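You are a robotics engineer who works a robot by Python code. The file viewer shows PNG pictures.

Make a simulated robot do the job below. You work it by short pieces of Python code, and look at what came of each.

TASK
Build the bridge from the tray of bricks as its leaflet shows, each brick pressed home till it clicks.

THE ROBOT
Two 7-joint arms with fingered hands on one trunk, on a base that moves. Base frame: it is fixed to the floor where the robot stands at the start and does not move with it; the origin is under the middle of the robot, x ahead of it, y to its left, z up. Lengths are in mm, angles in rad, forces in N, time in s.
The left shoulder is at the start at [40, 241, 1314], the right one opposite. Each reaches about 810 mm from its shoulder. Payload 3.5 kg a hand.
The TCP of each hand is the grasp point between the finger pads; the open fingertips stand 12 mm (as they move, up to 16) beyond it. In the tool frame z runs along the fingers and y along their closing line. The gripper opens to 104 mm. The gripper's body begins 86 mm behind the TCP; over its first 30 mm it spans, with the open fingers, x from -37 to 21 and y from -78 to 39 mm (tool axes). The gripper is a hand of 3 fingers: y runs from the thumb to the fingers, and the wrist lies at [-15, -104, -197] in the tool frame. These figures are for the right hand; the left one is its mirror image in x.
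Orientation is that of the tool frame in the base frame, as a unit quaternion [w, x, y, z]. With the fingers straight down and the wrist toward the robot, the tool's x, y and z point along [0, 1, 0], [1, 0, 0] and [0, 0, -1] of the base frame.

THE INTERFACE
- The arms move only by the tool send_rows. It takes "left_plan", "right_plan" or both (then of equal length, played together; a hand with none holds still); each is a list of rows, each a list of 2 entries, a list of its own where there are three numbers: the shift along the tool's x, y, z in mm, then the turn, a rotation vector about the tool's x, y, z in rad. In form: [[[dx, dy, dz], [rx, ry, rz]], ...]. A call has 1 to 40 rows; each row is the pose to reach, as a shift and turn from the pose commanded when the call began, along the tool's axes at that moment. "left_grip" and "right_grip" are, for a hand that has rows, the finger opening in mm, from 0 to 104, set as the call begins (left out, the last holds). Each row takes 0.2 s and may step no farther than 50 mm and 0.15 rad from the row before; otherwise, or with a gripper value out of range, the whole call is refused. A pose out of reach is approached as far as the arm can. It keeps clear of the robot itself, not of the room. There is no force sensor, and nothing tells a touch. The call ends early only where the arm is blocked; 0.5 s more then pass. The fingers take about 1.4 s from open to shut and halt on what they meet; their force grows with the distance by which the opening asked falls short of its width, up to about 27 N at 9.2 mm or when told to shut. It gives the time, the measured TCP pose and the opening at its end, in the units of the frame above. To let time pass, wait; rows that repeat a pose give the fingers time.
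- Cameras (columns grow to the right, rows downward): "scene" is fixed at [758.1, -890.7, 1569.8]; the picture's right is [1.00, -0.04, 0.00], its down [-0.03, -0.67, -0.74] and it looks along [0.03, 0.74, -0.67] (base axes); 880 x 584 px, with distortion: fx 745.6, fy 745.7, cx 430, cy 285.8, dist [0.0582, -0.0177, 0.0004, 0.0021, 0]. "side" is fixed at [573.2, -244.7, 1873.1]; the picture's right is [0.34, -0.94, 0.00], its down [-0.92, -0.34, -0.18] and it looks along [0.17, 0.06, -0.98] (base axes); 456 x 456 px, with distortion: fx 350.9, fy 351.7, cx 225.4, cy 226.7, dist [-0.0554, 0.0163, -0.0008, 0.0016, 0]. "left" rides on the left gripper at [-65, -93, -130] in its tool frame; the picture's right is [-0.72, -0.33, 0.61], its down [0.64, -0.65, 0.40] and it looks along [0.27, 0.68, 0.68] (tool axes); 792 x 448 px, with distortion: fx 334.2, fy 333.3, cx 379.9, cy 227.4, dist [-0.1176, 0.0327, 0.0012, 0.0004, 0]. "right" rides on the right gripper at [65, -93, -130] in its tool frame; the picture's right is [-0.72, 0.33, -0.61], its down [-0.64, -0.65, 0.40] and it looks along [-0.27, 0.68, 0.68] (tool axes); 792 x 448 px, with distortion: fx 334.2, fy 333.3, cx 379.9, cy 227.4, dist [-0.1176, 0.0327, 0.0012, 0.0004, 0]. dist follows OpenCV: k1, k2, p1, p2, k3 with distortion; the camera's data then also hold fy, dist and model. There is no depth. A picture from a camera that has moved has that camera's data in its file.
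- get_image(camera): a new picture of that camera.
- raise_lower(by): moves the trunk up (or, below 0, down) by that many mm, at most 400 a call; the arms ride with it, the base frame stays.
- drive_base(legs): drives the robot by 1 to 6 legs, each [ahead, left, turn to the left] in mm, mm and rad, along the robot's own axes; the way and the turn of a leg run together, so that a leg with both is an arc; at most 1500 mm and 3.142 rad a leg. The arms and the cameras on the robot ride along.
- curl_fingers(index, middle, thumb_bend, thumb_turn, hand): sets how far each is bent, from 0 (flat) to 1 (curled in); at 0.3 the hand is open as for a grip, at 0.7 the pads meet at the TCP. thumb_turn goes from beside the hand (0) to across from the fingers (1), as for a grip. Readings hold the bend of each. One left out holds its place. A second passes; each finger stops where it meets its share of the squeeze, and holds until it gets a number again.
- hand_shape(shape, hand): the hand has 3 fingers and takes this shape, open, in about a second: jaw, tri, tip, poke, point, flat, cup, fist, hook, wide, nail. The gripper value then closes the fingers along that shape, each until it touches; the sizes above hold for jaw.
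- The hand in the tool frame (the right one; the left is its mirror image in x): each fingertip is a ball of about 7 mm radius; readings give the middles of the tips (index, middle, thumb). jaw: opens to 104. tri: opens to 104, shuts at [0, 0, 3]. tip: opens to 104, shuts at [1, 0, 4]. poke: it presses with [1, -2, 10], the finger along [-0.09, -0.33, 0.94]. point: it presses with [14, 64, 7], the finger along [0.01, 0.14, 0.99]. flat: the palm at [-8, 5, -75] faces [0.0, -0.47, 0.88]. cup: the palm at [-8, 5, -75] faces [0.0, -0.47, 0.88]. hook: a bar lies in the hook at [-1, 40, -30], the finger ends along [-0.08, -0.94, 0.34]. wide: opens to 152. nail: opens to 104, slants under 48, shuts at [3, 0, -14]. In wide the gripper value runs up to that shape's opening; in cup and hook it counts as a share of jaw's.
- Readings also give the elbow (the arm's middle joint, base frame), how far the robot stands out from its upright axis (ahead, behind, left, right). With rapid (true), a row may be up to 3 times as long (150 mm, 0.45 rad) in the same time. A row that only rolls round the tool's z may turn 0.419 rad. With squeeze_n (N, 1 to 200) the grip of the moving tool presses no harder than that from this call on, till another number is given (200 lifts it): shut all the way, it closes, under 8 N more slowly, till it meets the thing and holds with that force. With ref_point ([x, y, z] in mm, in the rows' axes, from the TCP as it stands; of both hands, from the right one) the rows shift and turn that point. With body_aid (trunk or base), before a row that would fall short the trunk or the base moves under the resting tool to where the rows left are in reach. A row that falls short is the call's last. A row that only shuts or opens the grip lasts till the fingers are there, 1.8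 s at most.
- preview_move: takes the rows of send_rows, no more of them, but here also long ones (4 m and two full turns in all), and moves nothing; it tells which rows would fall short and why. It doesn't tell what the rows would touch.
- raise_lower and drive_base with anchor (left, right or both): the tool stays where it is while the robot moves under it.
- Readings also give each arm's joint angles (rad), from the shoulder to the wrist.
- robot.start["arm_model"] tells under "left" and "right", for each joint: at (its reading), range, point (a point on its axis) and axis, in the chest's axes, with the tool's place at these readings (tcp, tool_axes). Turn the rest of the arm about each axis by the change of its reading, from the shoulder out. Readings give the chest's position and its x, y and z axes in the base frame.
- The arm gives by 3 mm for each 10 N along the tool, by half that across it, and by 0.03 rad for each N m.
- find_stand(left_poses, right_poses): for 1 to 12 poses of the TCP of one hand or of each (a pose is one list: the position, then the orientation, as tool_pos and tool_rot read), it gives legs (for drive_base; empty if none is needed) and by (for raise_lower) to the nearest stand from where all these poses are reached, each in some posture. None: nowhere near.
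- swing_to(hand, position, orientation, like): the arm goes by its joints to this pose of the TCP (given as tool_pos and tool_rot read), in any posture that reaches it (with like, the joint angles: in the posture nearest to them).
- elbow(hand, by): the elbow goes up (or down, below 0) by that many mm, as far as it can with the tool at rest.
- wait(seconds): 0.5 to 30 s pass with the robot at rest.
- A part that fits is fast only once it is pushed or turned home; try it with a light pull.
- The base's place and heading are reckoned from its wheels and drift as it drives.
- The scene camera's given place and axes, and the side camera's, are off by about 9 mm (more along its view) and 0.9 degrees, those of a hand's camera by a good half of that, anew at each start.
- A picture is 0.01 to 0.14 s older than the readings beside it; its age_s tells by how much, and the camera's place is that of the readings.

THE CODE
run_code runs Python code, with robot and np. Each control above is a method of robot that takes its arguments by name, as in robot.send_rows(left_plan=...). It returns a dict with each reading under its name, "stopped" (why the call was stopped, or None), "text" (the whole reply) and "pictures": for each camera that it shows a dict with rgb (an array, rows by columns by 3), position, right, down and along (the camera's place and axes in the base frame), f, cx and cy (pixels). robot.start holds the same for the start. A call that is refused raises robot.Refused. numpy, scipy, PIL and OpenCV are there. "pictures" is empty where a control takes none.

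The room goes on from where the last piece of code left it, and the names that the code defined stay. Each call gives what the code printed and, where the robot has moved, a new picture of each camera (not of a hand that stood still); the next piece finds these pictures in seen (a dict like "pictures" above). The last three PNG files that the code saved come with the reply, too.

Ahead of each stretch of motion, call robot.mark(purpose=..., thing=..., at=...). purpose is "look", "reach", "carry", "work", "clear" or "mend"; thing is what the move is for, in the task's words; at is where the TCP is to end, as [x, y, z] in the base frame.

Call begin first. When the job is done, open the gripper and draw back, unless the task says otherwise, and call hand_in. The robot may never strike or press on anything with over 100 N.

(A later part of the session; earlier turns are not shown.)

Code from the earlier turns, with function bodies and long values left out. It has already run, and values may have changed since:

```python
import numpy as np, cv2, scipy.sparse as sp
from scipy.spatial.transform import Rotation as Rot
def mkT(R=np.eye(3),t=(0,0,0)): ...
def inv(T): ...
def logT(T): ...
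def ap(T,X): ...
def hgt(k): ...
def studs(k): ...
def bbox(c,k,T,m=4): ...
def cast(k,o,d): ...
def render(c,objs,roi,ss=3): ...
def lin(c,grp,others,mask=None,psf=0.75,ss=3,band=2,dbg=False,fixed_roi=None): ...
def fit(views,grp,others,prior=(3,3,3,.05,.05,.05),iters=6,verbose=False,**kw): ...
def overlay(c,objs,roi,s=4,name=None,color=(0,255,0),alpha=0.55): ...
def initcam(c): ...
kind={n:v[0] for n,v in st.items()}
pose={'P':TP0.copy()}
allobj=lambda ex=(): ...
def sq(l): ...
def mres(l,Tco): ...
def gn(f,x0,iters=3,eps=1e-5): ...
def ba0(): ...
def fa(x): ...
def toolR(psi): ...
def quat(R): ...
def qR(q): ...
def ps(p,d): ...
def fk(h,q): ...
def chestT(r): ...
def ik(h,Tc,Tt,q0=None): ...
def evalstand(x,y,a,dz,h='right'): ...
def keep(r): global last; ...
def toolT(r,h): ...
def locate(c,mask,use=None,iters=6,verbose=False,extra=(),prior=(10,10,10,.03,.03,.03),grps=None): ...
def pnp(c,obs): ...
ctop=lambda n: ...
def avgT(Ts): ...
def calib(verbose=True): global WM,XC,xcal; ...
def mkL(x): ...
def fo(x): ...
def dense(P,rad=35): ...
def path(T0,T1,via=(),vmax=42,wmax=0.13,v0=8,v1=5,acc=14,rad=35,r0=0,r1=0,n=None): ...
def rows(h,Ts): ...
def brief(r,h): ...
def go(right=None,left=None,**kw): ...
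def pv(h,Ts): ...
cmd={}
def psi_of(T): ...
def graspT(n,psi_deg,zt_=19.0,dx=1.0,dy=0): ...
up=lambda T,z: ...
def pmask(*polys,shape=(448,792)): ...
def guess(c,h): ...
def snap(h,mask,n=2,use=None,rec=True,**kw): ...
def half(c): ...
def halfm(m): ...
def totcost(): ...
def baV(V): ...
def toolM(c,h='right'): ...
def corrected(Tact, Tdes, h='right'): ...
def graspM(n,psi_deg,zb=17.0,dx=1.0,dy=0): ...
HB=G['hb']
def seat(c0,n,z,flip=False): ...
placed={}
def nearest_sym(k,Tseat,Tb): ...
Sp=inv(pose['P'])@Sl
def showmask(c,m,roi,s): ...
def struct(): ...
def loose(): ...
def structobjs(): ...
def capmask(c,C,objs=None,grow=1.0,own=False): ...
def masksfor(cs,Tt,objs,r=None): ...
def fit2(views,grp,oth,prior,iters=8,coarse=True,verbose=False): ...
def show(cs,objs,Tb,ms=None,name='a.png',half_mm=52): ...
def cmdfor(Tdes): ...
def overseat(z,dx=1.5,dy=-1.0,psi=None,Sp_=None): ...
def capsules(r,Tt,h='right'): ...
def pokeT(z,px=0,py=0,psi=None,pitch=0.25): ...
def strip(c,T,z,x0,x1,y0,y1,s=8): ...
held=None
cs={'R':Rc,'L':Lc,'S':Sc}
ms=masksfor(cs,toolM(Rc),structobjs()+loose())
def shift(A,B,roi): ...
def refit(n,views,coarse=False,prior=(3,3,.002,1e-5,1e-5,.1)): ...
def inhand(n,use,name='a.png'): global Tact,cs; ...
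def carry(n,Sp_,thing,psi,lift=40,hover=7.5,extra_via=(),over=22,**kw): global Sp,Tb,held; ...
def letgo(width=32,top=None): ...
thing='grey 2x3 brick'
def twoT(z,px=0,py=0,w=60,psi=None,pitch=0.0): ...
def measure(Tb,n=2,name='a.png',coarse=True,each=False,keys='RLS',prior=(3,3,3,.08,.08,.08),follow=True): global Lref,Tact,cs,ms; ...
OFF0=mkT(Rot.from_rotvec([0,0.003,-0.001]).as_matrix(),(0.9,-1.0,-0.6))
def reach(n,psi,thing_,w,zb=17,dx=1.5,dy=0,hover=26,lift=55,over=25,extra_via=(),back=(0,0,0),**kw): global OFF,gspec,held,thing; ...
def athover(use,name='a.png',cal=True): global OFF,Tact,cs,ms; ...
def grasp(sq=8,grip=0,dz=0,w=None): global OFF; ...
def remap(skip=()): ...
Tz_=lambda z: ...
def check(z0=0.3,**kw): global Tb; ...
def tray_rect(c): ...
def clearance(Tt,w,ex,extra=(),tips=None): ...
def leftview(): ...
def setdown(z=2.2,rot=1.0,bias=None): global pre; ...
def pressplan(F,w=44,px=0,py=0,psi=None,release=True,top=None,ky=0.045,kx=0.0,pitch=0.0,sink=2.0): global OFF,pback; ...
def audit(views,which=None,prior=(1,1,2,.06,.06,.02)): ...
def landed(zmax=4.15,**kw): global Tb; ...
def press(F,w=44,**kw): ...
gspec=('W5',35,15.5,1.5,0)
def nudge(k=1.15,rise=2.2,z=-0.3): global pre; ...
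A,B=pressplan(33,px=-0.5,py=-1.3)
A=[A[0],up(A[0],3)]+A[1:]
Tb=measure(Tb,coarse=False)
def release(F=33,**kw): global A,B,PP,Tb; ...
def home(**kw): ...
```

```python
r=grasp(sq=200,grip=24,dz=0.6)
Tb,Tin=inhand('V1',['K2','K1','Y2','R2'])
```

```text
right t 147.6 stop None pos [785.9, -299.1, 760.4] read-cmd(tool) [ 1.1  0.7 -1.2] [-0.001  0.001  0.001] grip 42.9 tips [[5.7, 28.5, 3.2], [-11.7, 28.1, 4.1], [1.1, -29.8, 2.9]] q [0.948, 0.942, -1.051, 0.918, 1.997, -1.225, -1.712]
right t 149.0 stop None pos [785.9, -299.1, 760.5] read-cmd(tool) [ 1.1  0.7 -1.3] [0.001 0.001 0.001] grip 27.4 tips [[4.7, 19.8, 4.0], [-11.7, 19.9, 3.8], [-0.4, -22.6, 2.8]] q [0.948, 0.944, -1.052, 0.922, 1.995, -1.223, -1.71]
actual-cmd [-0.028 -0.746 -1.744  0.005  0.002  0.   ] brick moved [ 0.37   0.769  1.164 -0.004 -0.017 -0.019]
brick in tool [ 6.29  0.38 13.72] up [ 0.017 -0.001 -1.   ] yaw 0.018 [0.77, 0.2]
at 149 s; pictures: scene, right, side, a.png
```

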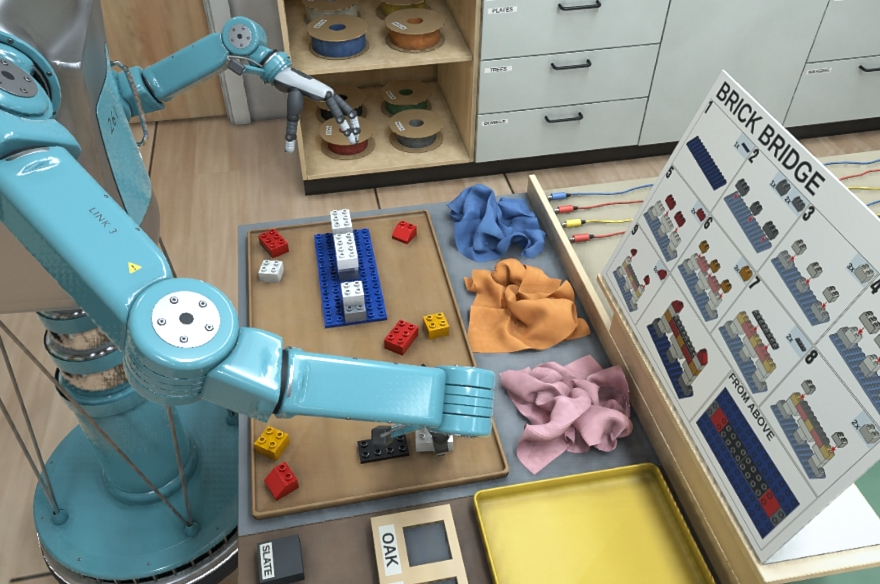

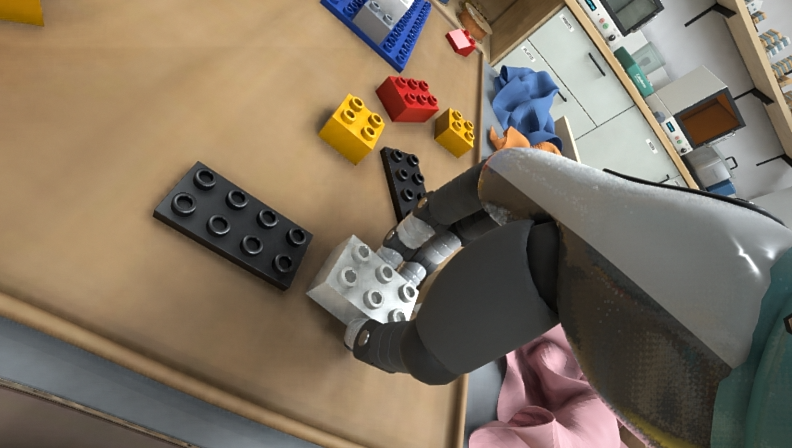

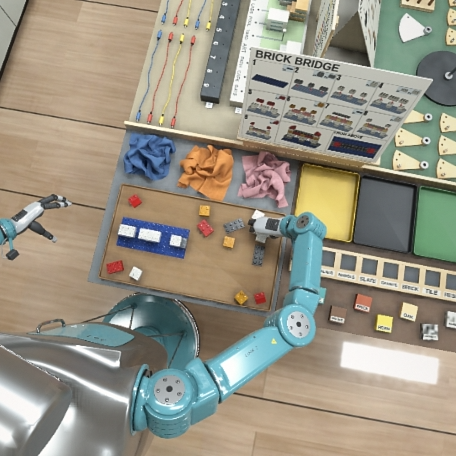

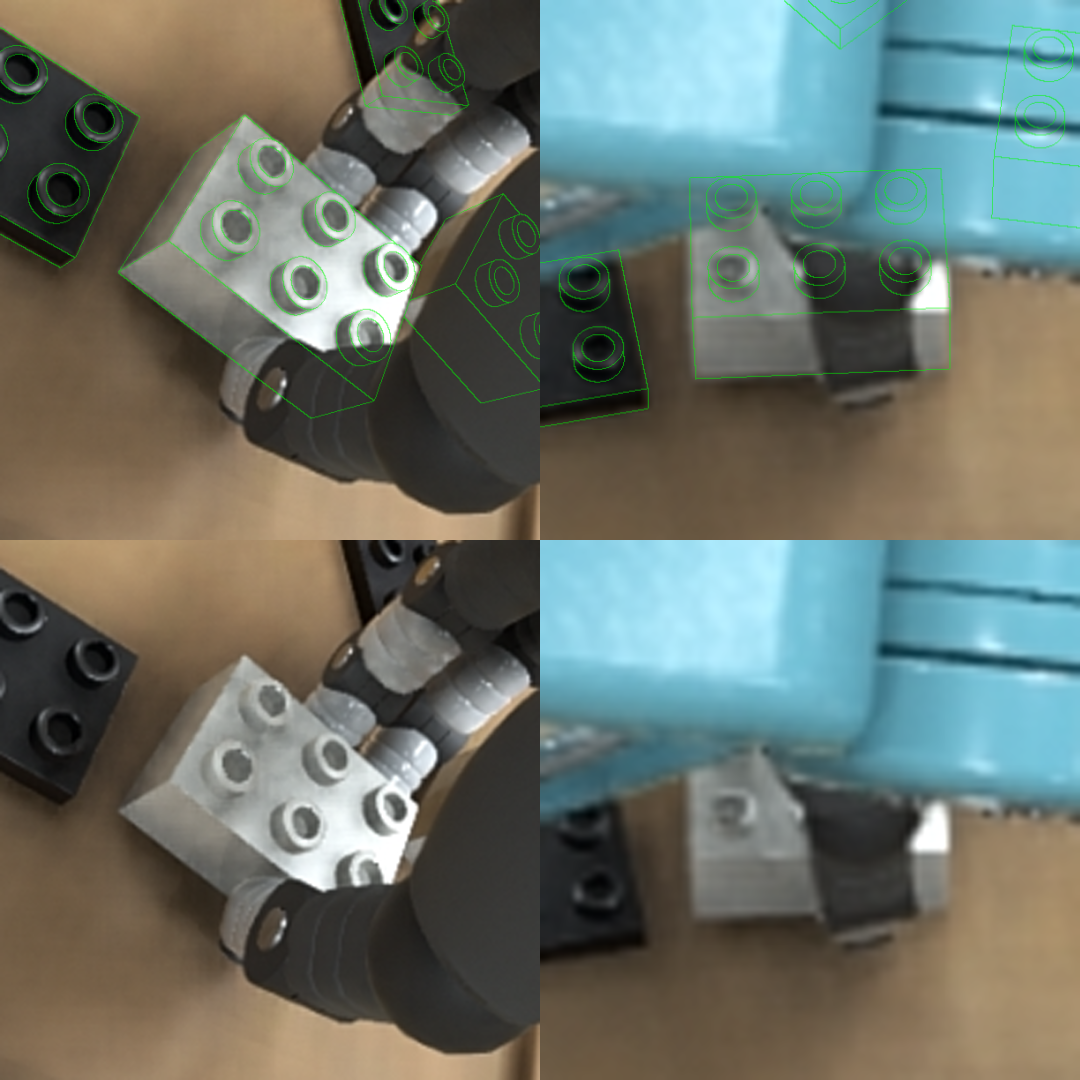

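```python
OFF=mkT(OFF0[:3,:3],(0.5,-2.2,0.4))
r=carry('V1',seat(1,3,2*HB),thing,8,lift=70,hover=8,over=30,v1=3)
Tb=measure(Tb)
```

```text
psi 10.6 rows 15
right t 152.3 stop None pos [661.2, -49.1, 815.5] read-cmd(tool) [ 1.6 -1.8 -2.5] [-0.002  0.001 -0.001] grip 27.4 tips [[6.1, 19.6, 3.3], [-10.9, 20.0, 5.0], [1.1, -21.9, 2.5]] q [0.745, 0.723, -1.187, 2.215, 0.206, -1.529, 1.311]
plate moved [ 0.01 -0.04] -0.0033 cost 0.39
actual-cmd (tool) [ 1.07 -1.35 -2.66] [-0.0019  0.0029  0.0021]
brick vs seat [-1.37 -0.23 10.66] [-0.012  0.011  0.012] sd [0.05 0.06 0.04] cost [0.56, 0.82, 0.65]
brick in tool [ 7.14 -0.92 14.15] up [ 0.006  0.013 -1.   ] yaw 0.006
at 152 s; pictures: scene, right, side, a.png
```

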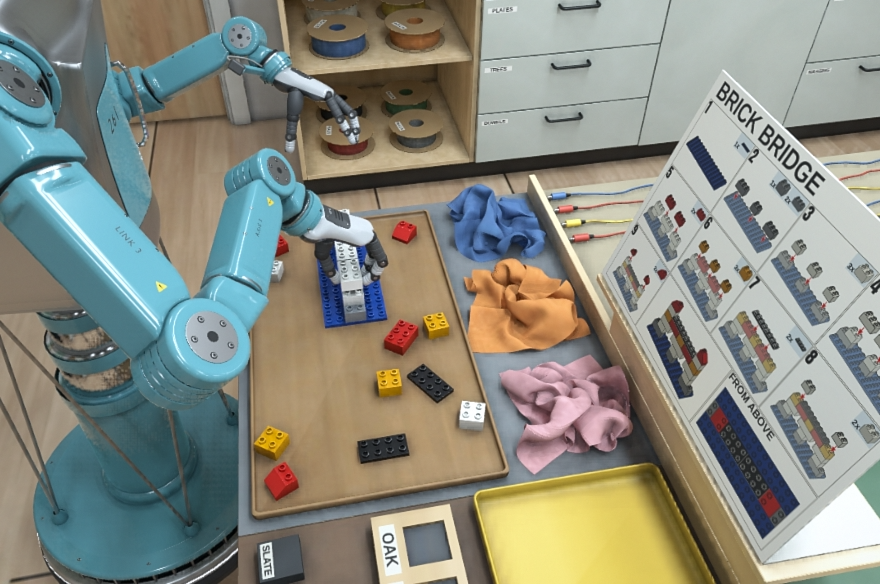

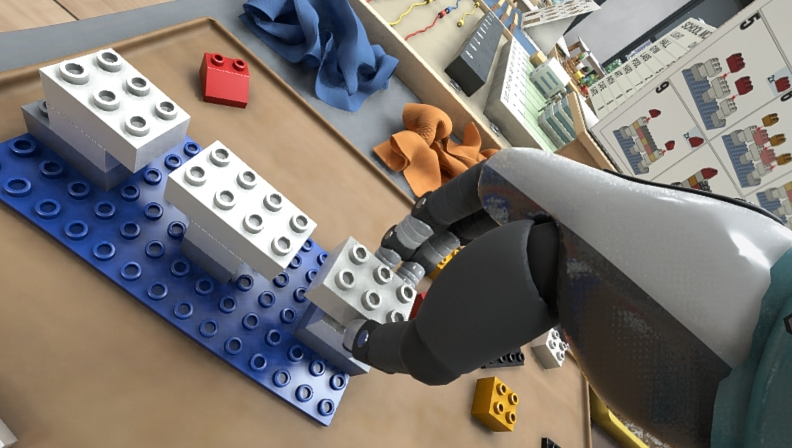

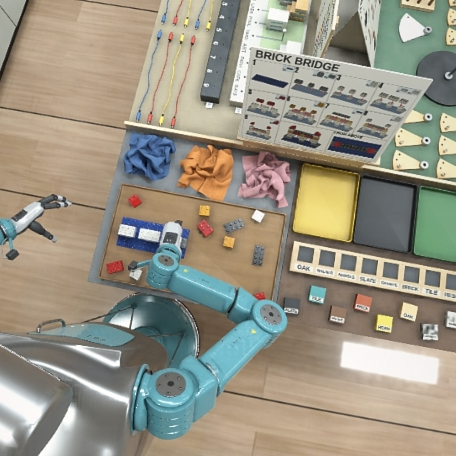

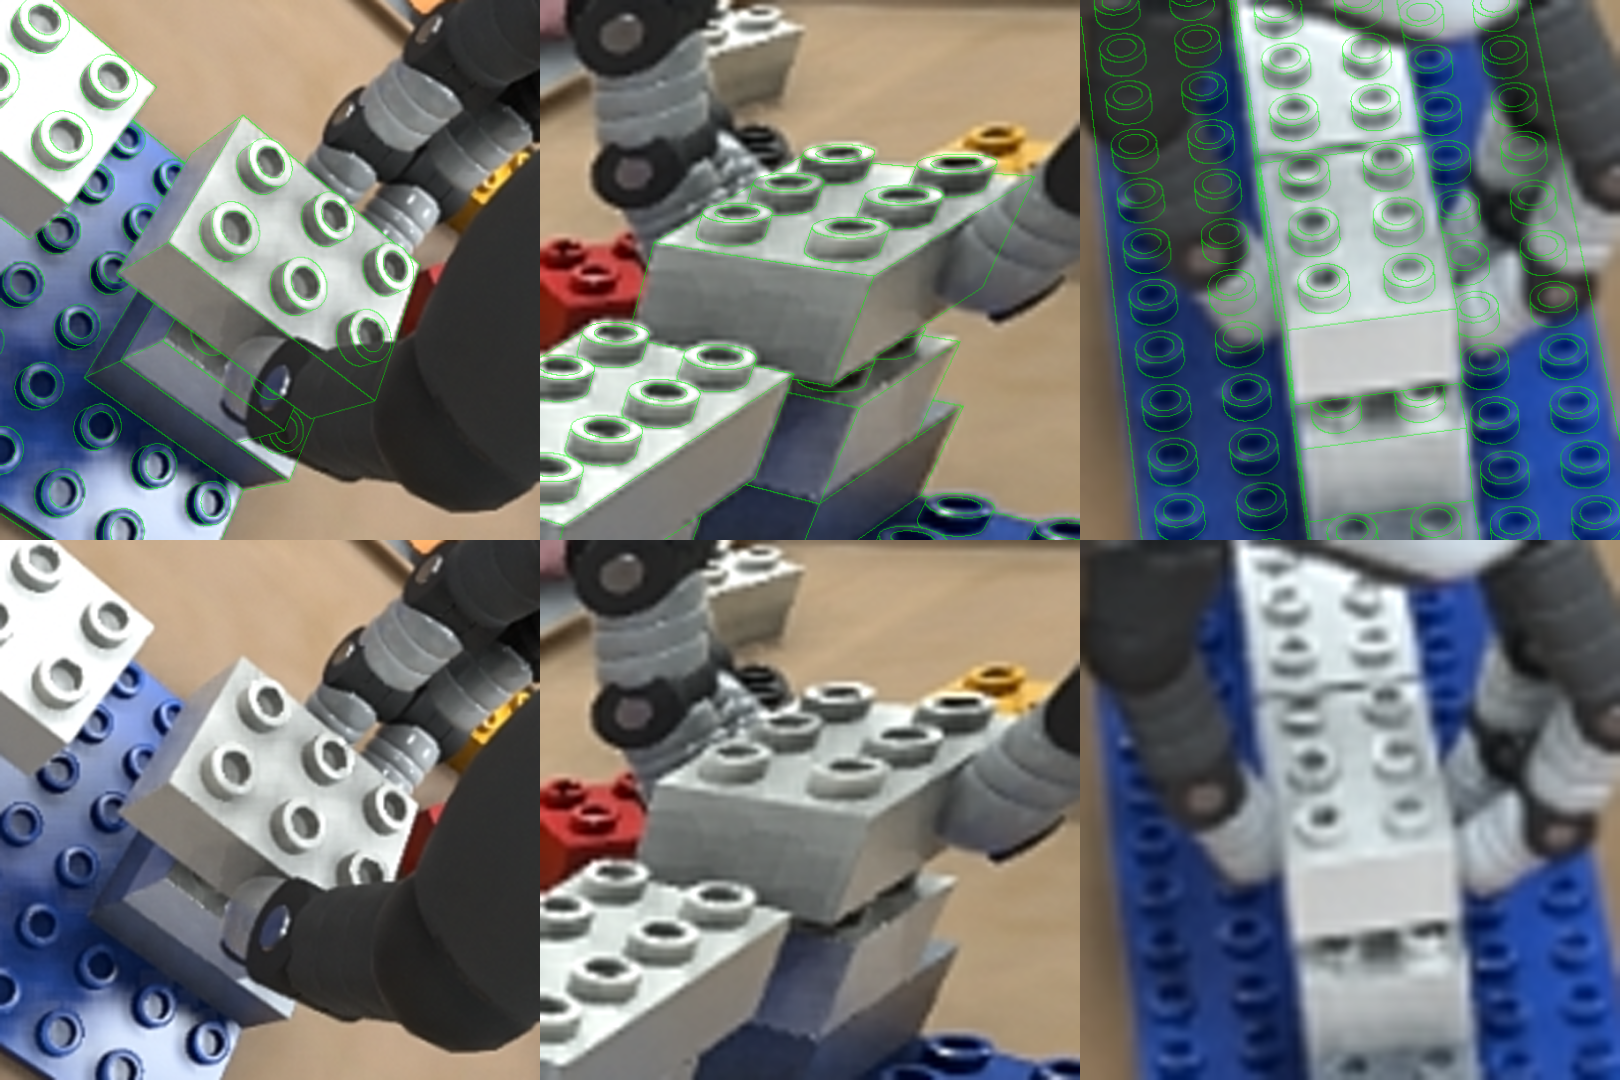

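```python
r=setdown(z=0.3,bias=(-0.1,-0.25,1.3)); ok=landed(); print(ok)
```

```text
bias [-0.1  -0.25  1.3 ]
right t 153.4 stop None pos [662.4, -50.3, 808.3] read-cmd(tool) [ 1.3 -0.9 -4.3] [-0.004 -0.002  0.001] grip 27.9 tips [[6.1, 19.6, 3.3], [-10.9, 20.0, 5.0], [1.1, -21.9, 2.5]] q [0.731, 0.714, -1.201, 2.199, 0.161, -1.532, 1.323]
plate moved [-0.4   0.03] 0.0006 cost 0.35
actual-cmd (tool) [ 0.54 -0.73 -3.36] [-0.006  -0.0008  0.0027]
brick vs seat [0.18 0.64 3.27] [-0.011 -0.014  0.   ] sd [0.05 0.06 0.04] cost [0.59, 0.76, 0.63]
brick in tool [ 7.02 -1.13 13.13] up [ 0.016  0.028 -0.999] yaw 0.004
drift [-0.531  0.619 -0.7   -0.004 -0.004  0.001]
True
at 153 s; pictures: scene, right, side, a.png
```

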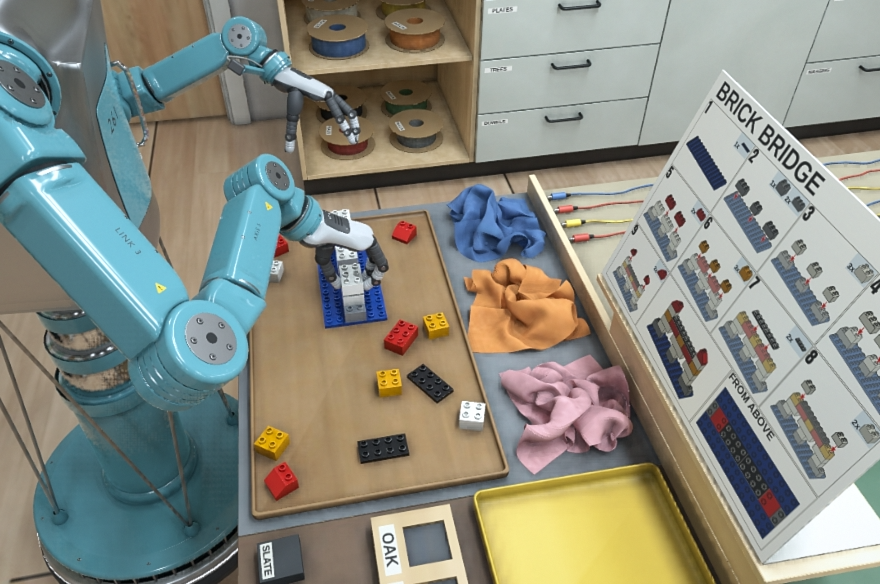

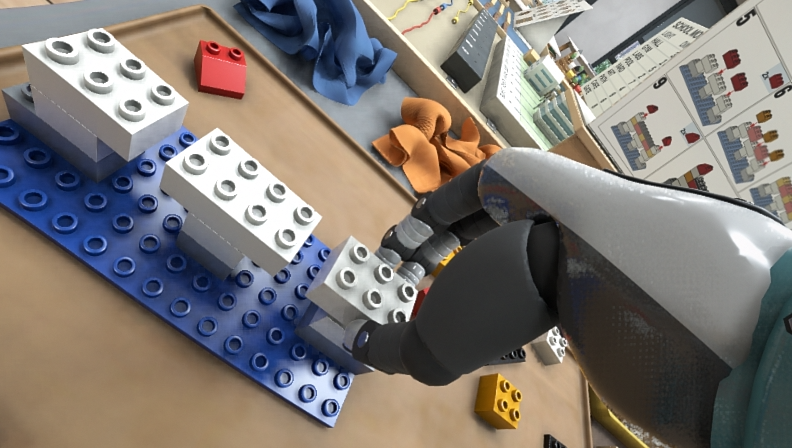

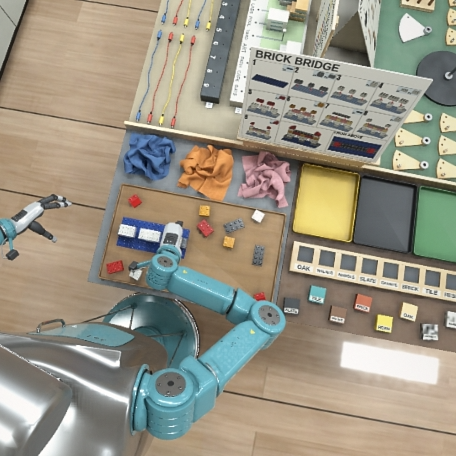

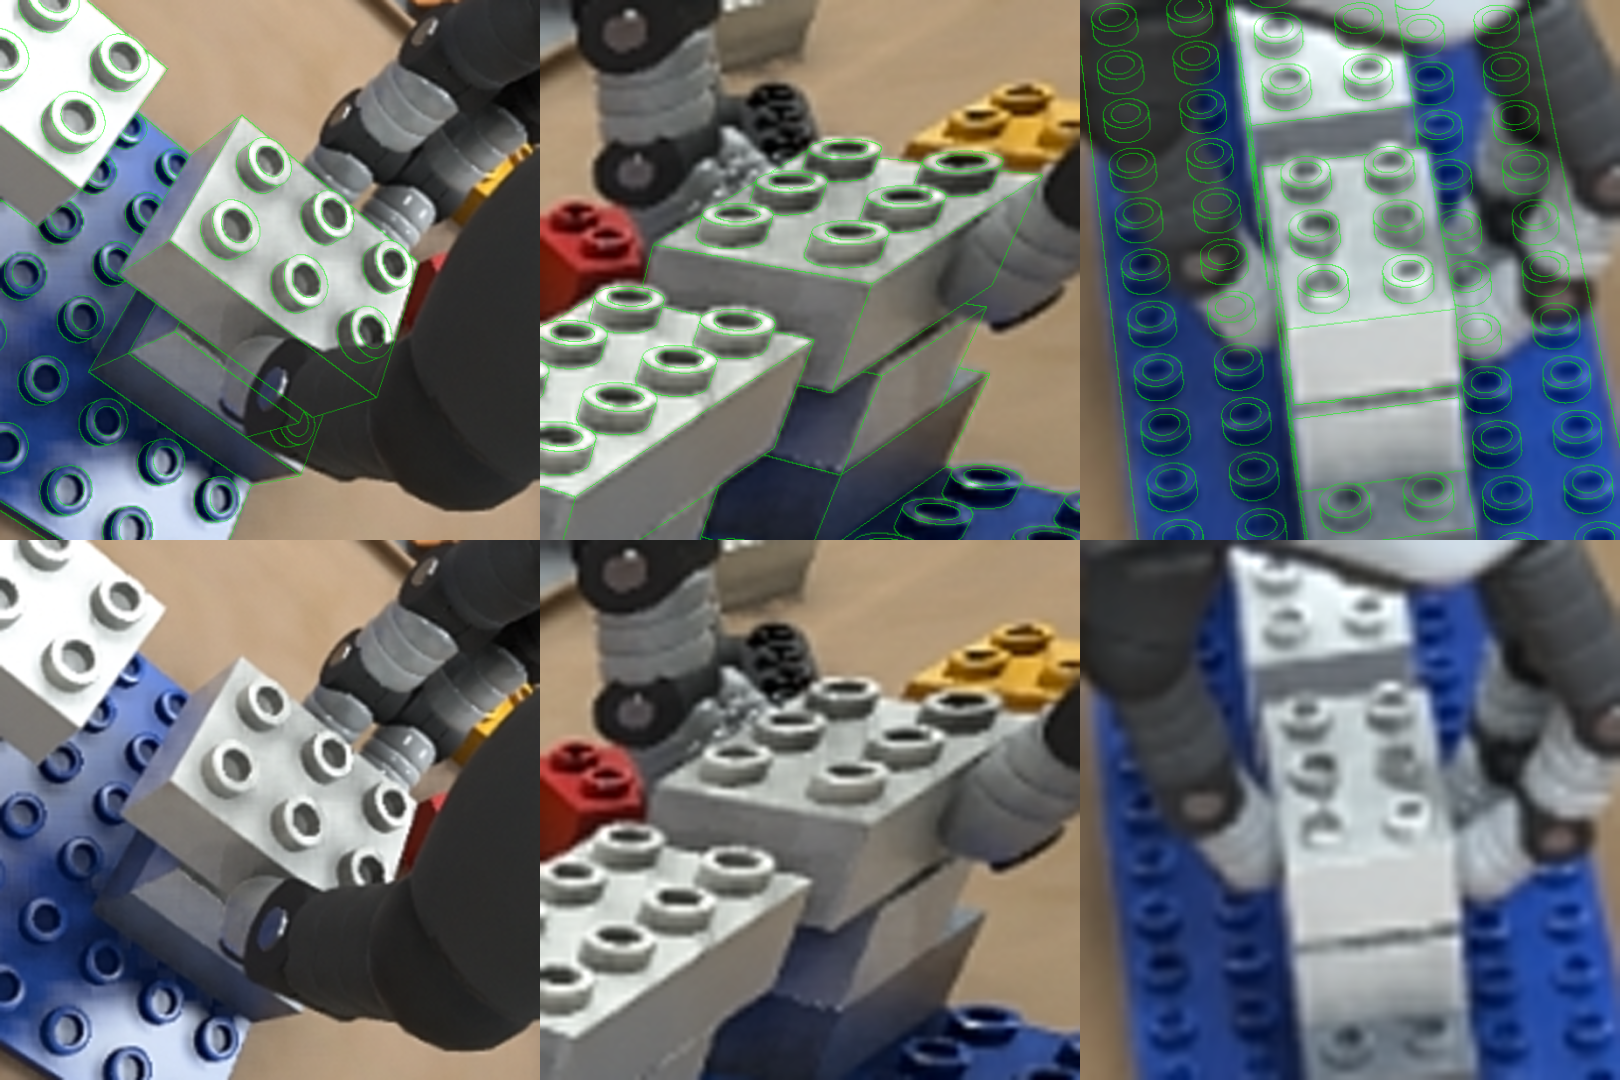

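```python
ok=release(33,px=-8.6,py=-1.3); print(ok)
if ok: home()
```

```text
right t 155.9 stop None pos [632.0, -54.8, 829.9] read-cmd(tool) [ 0.6 -2.2  0.4] [-0.001 -0.003  0.001] grip 42.4 tips [[6.9, 28.9, 4.9], [-11.2, 28.4, 3.9], [0.4, -30.3, 3.4]] q [0.735, 0.717, -1.211, 2.332, 0.173, -1.674, 1.356]
plate moved [-0.07  0.08] 0.0003 cost 0.36
actual-cmd (tool) [ 0.07 -1.49  0.03] [ 0.0008 -0.001   0.0024]
brick vs seat [0.05 0.67 3.22] [-0.006 -0.012  0.001] sd [0.07 0.07 0.05] cost [0.85, 0.85, 0.57]
brick in tool [ 6.54 29.29 36.1 ] up [ 0.008  0.005 -1.   ] yaw -0.005
True
right t 157.2 stop None pos [633.2, -54.8, 820.3] read-cmd(tool) [ 0.5  0.5 -8.4] [-0.028  0.001  0.002] grip 44.6 tips [[6.3, 27.9, 3.2], [-10.3, 27.9, 2.7], [0.4, -30.3, 3.4]] q [0.707, 0.719, -1.229, 2.314, 0.11, -1.637, 1.367]
plate moved [-0.13  0.01] 0.0002 cost 0.36
actual-cmd (tool) [ 0.97  0.6  -9.21] [-0.0261  0.0017  0.0032]
brick vs seat [-0.02  0.68  0.07] [-0.007  0.002  0.   ] sd [0.06 0.07 0.06] cost [0.74, 0.65, 0.45]
brick in tool [ 5.54 27.93 30.84] up [-0.003  0.033 -0.999] yaw -0.004
balls in plate axes [[0.8, 0.9, 27.6], [-15.8, 1.0, 28.2]]
at 157 s; pictures: scene, right, side, a.png
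```

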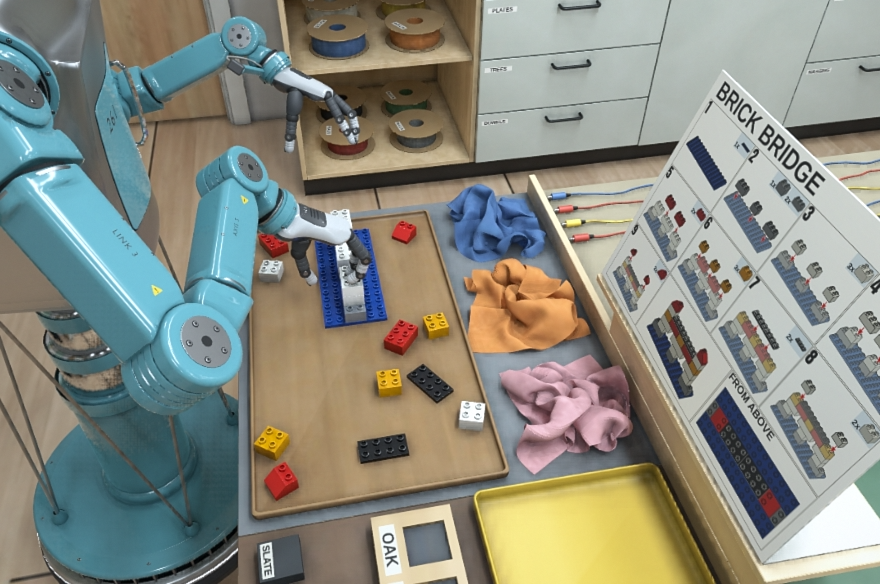

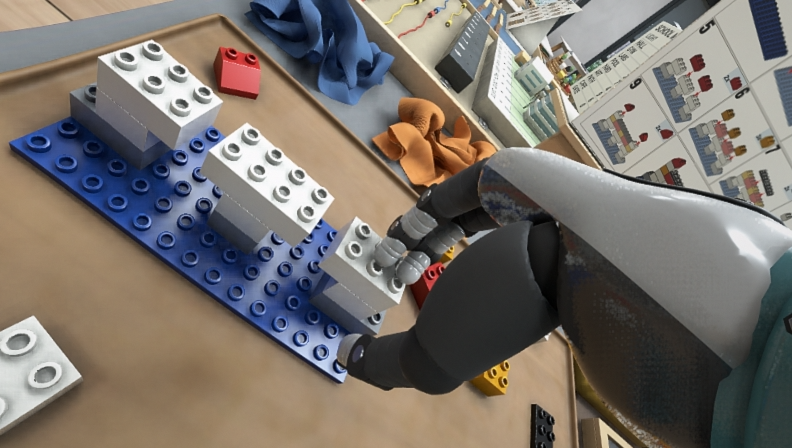

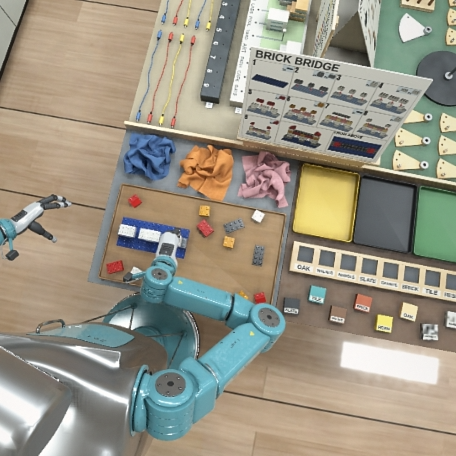

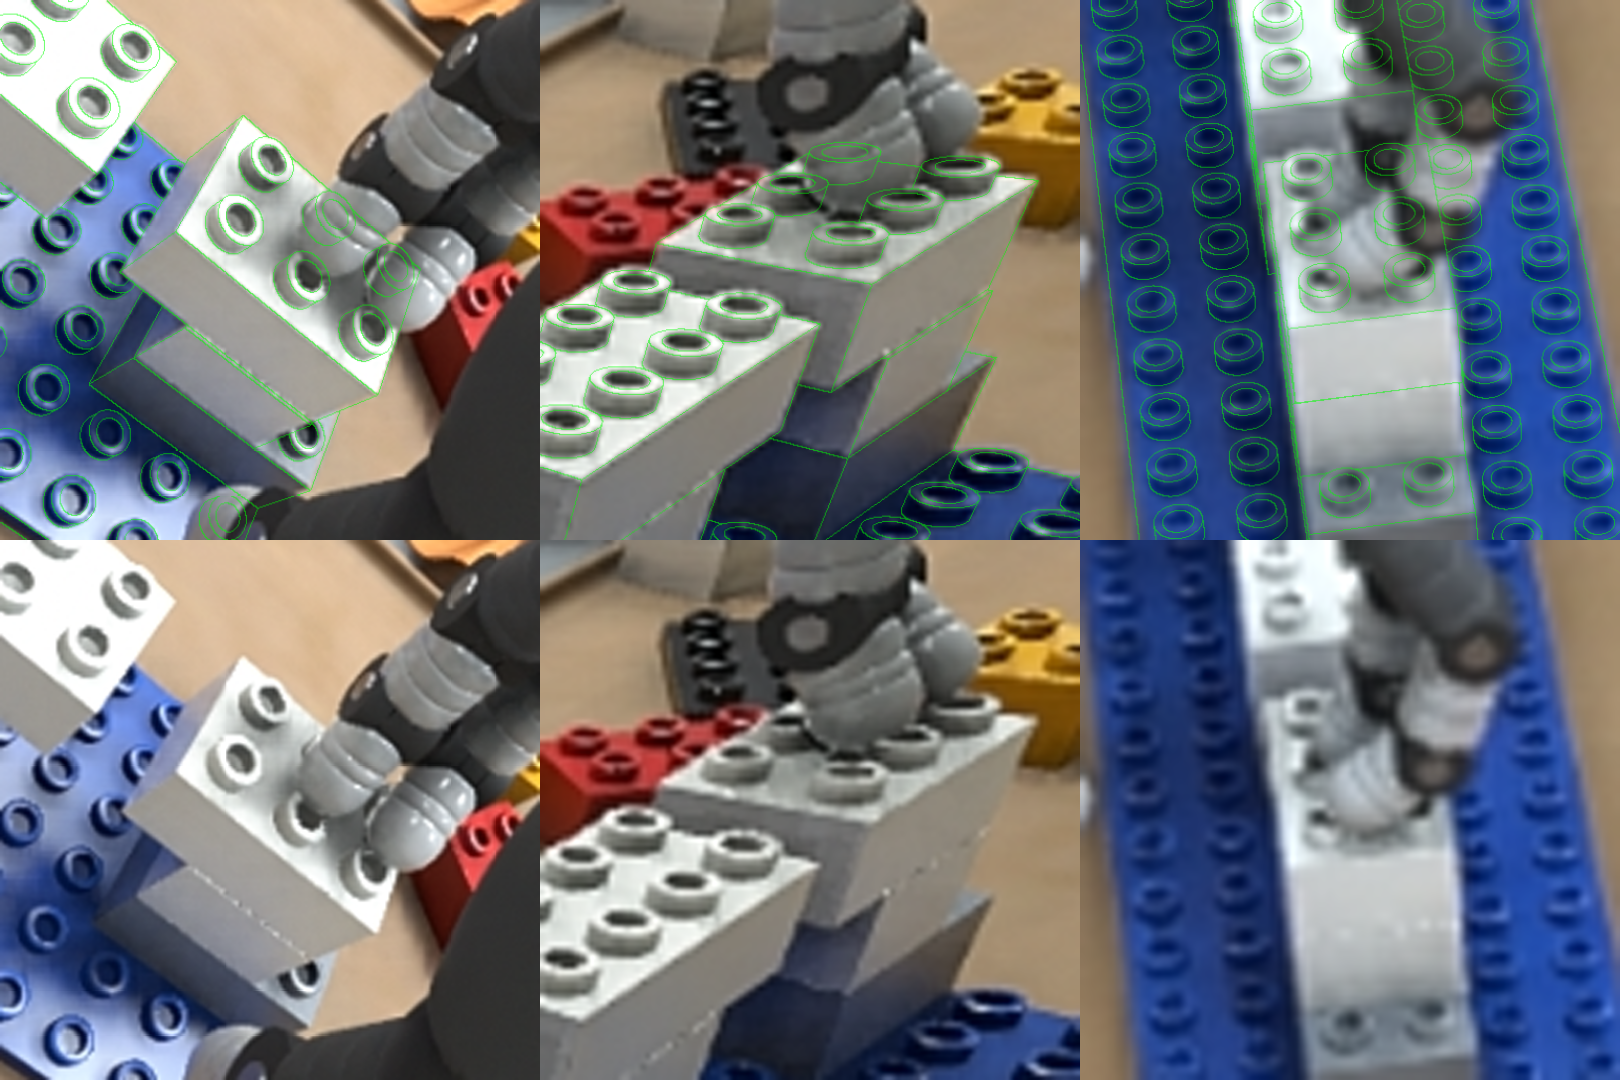

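```python
placed[held]=Sp.copy(); h_=held; held=None
audit([(cs[k],ms[k]) for k in cs]); held=h_; placed.pop(held)
for n,psi in (('R2',-32),('R1',34)):
    for dy in (0,2):
        T=graspM(n,psi,15.5,1.3,dy); q,e,mg=ik('right',chestT(last),WM@T,last['right_joints'] if 'right_joints' in last else None)
        print(n,pose[n][:2,3].round(1),np.degrees(psi_of(T)).round(1),dy,clearance(T,42,[n,'P']),round(e,2),q.round(2),mg.round(2))
print([k for k in last.keys()])
```

```text
G1 xyz [-0.42 -0.48  0.19] rot [-0.011  0.022  0.005] sd [0.09  0.004 0.004] [0.38, 0.39]
  G2 xyz [ 0.76 -0.92  0.98] rot [-0.005 -0.054 -0.023] sd [0.178 0.007 0.007] [0.44, 0.29, 0.28]
  G3 xyz [-2.87 -1.8   3.02] rot [-0.125  0.105 -0.052] sd [0.208 0.007 0.006] [0.48, 0.16]
  W2 xyz [-0.15 -0.31  3.37] rot [ 0.015 -0.019 -0.012] sd [0.207 0.009 0.008] [0.36, 0.24, 0.4]
  W5 xyz [-0.46 -0.2   0.2 ] rot [-0.02   0.035 -0.006] sd [0.204 0.007 0.006] [0.26, 0.2]
  W4 xyz [-0.37 -0.3   1.55] rot [-0.043  0.013 -0.007] sd [0.116 0.005 0.008] [0.25, 0.41]
  V2 xyz [-0.01 -0.14  0.03] rot [-0.004 -0.     0.   ] sd [0.017 0.001 0.001] [0.47, 0.5, 0.46]
  V4 xyz [ 0.01 -0.13  0.02] rot [-0.008  0.002  0.   ] sd [0.022 0.001 0.001] [0.4, 0.6, 0.34]
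  V1 xyz [ 0.01 -0.68  0.07] rot [ 0.007 -0.002  0.   ] sd [0.057 0.002 0.002] [0.74, 0.65, 0.45]
R2 [ 733.4 -126.1] -30.2 0 {'i-Y1': 6.2} 0.0 [ 0.24  0.01 -0.24  1.83 -0.49 -1.54  0.91] [1.39 0.41 2.32 0.68 2.37 0.47 2.09]
R2 [ 733.4 -126.1] -30.2 2 {'i-Y1': 6.8} 0.01 [ 0.23 -0.01 -0.22  1.83 -0.5  -1.52  0.89] [1.39 0.39 2.34 0.69 2.36 0.48 2.11]
R1 [516.4 100.4] 34.1 0 {'t-rim': 2.0} 0.0 [-0.07 -0.06 -0.83  2.03 -0.43 -1.31  0.36] [1.08 0.35 1.73 0.48 2.43 0.7  2.64]
R1 [516.4 100.4] 34.1 2 {'t-rim': 3.6} 0.0 [-0.06 -0.06 -0.83  2.02 -0.43 -1.31  0.36] [1.09 0.35 1.73 0.49 2.43 0.7  2.64]
['stopped', 'text', 't', 'left_tool_pos', 'left_tool_rot', 'left_grip_width', 'left_shape', 'left_bend', 'left_fingertips', 'left_joint angles', 'left_elbow', 'right_tool_pos', 'right_tool_rot', 'right_grip_width', 'right_shape', 'right_bend', 'right_fingertips', 'right_joint angles', 'right_elbow', "right joints allow a turn about the tool's z of", 'trunk travel left (down, up)', 'robot x, y, heading', 'stands out', 'chest position', 'chest axes', 'pictures']
at 157 s; pictures: none, as the robot has not moved
```

```python
T0=cmd['right'].copy()
r=go([T0@mkT(t=(0,-0.8,3)),T0@mkT(t=(0,-1.6,6))]); check()
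pback=(0,pback[1]+1.6,0)
```

```text
right t 158.2 stop None pos [633.1, -53.9, 821.0] read-cmd(tool) [  1.4   2.2 -15.1] [-0.042  0.     0.002] grip 43.0 tips [[6.1, 27.1, 4.1], [-10.3, 27.9, 2.7], [0.4, -30.3, 3.4]] q [0.7, 0.719, -1.234, 2.313, 0.084, -1.634, 1.37]
plate moved [-0.41 -0.04] -0.0 cost 0.37
actual-cmd (tool) [  0.57   2.1  -14.97] [-0.0455  0.0024  0.0055]
brick vs seat [0.04 0.69 0.02] [-0.009  0.001 -0.   ] sd [0.06 0.06 0.05] cost [0.7, 0.7, 0.42]
brick in tool [ 5.5  27.47 31.21] up [-0.001  0.054 -0.999] yaw -0.006
balls in plate axes [[0.6, 1.8, 27.0], [-15.8, 1.2, 28.5]]
at 158 s; pictures: scene, side, a.png
```

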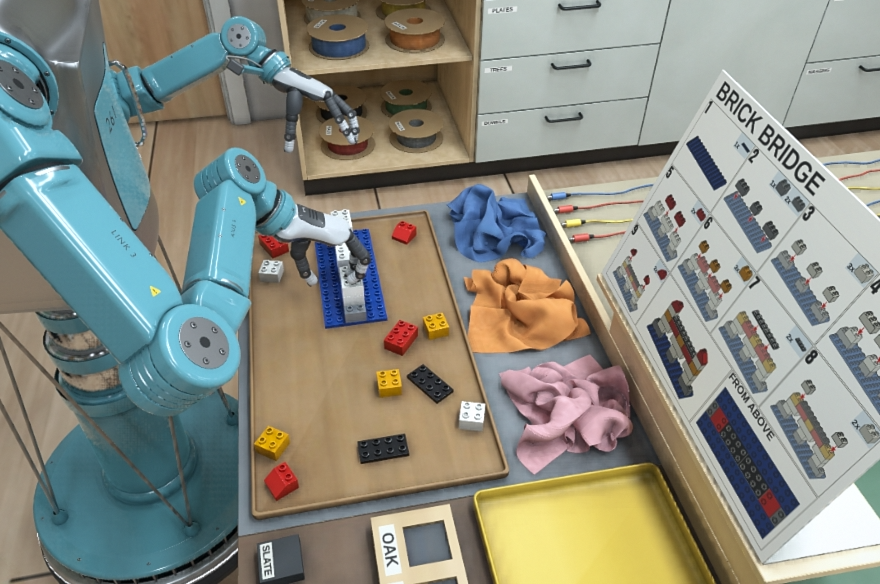

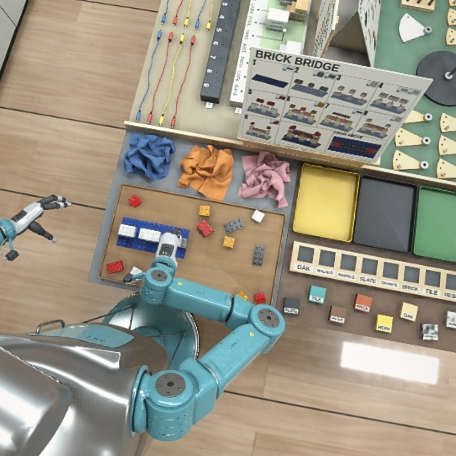

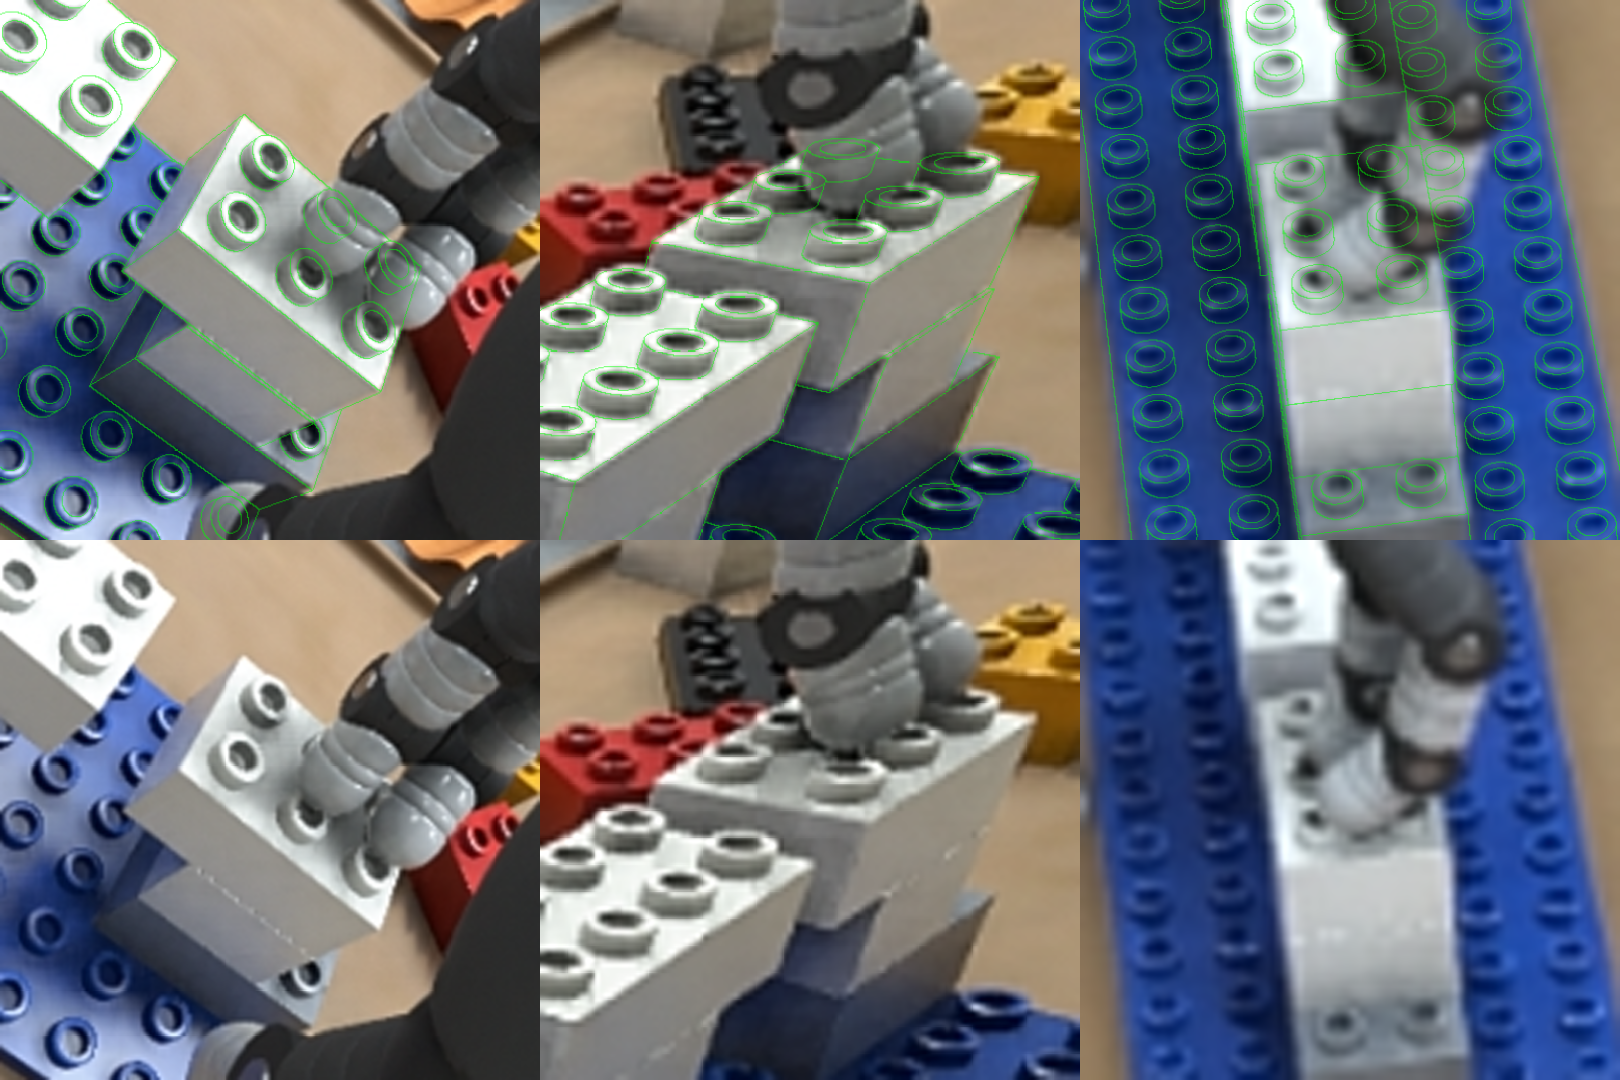

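```python
Sp=Sp@mkT(Rot.from_rotvec([-0.008,0,0]).as_matrix(),(0,0.6,0))
W=placed['W2']; placed['W2']=mkT(Rot.from_rotvec([0.008,0,0]).as_matrix()@W[:3,:3],W[:3,3]+[0,-0.3,0])
print(Sp[:3,3],Sp[:3,2])
r=reach('R2',-32,'red 2x3 brick',42,zb=15.8,dx=1.3,back=np.array(pback)*1.5,lift=52,over=58)
athover(['P','R2','Y1','Y2','K1'])
print(clearance(graspM(*gspec),42,['R2','P']))
```

```text
[-72.   -0.6  44.8] [-0.         -0.00799991  0.999968  ]
9 every row is in reach
right t 160.4 stop None pos [735.0, -120.4, 787.8] read-cmd(tool) [ 0.  -2.3 -0.4] [ 0.003 -0.002 -0.001] grip 43.1 tips [[6.8, 27.6, 4.1], [-10.8, 28.7, 3.9], [-0.3, -28.9, 4.0]] q [0.726, 0.628, -1.037, 1.899, 0.173, -1.758, 1.672]
plate moved [0.67 0.07] 0.0007 0.32
{'S1': ([-0.5, -0.1], np.float64(0.009), [0.23]), 'K1': ([-0.6, 0.0], np.float64(-0.005), [0.23]), 'W3': ([-0.6, -0.3], np.float64(0.003), [0.45])}
{'R2': ([-0.0, 0.0], np.float64(-0.0), [0.66, 0.24]), 'Y1': ([-0.0, 0.0], np.float64(-0.0), [0.61, 0.4]), 'Y2': ([-0.0, -0.0], np.float64(0.0), [0.36]), 'K1': ([-0.0, -0.0], np.float64(-0.0), [0.2, 0.23])}
actual-cmd [ 0.403 -1.05  -0.277  0.005  0.    -0.   ]
{'i-Y1': 5.9}
at 160 s; pictures: scene, right, side, a.png
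```

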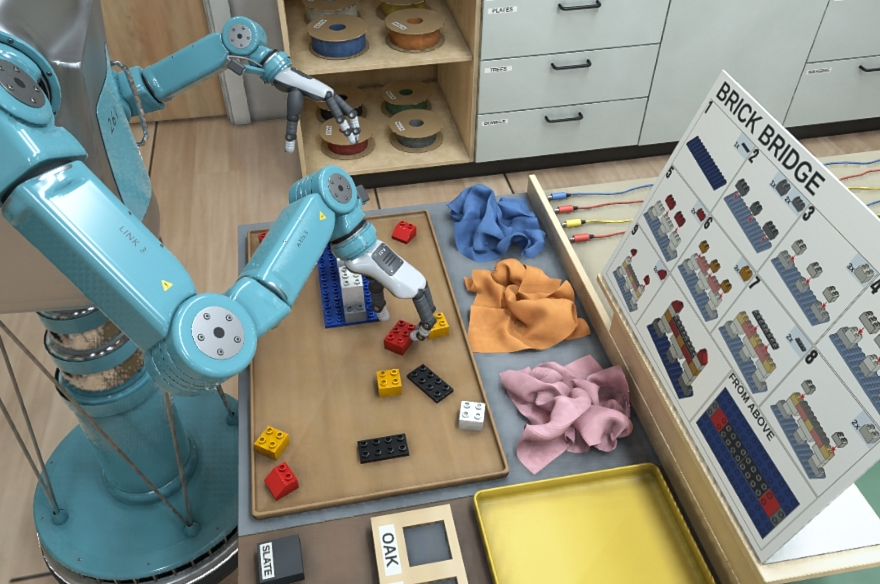

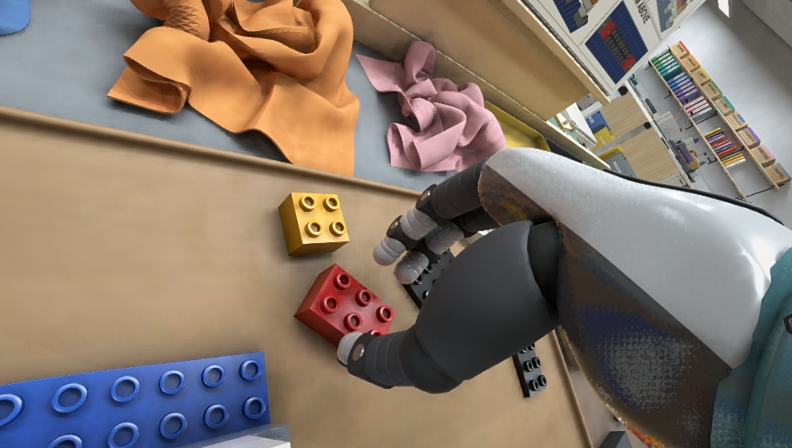

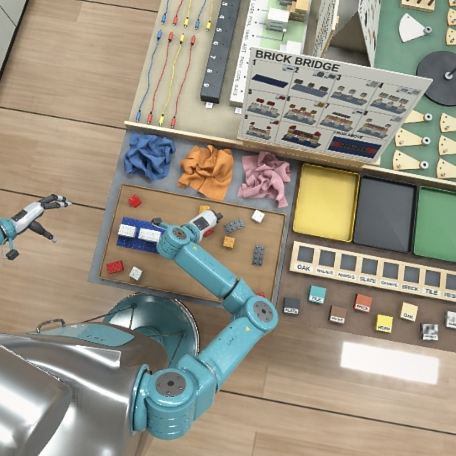

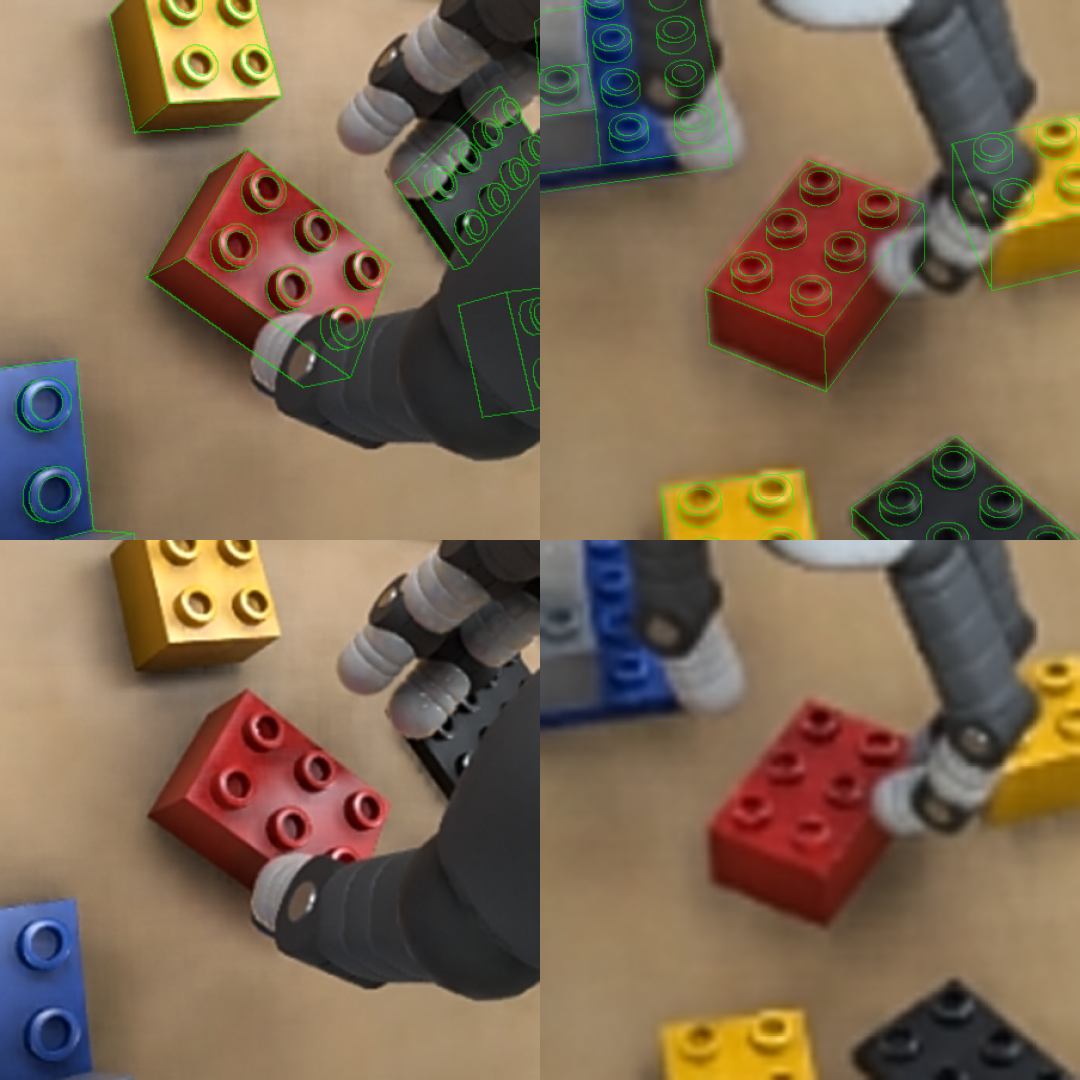

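```python
def sclear(Tt,w,objs=None,tips=None):
    fake={'right_fingertips':tips or [[5.8,w/2+7,4],[-11,w/2+7,4.2],[0,-w/2-8,3]],'right_elbow':[400,-300,1100]}
    C=capsules(fake,Tt); o={}
    for i,(a,b,rr) in enumerate(C[:-1]):
        P_=np.linspace(a,b,14)
        for n,T in (objs or placed).items():
            q=ap(inv(pose['P']@T),P_); hw=np.array([kind[n][0]*8,kind[n][1]*8]); h=hgt(kind[n])+4
            d=np.linalg.norm(np.maximum(np.c_[np.abs(q[:,:2])-hw,q[:,2]-h],0),axis=1).min()-rr
            o[f'{i}-{n}']=d
    return {k:round(float(v),1) for k,v in sorted(o.items(),key=lambda kv:kv[1])[:4]}
print(sclear(graspM(*gspec),42))
```

```text
{'7-G2': 22.3, '6-G2': 25.2, '8-V1': 27.6, '8-W2': 31.2}
at 160 s; pictures: none, as the robot has not moved
```

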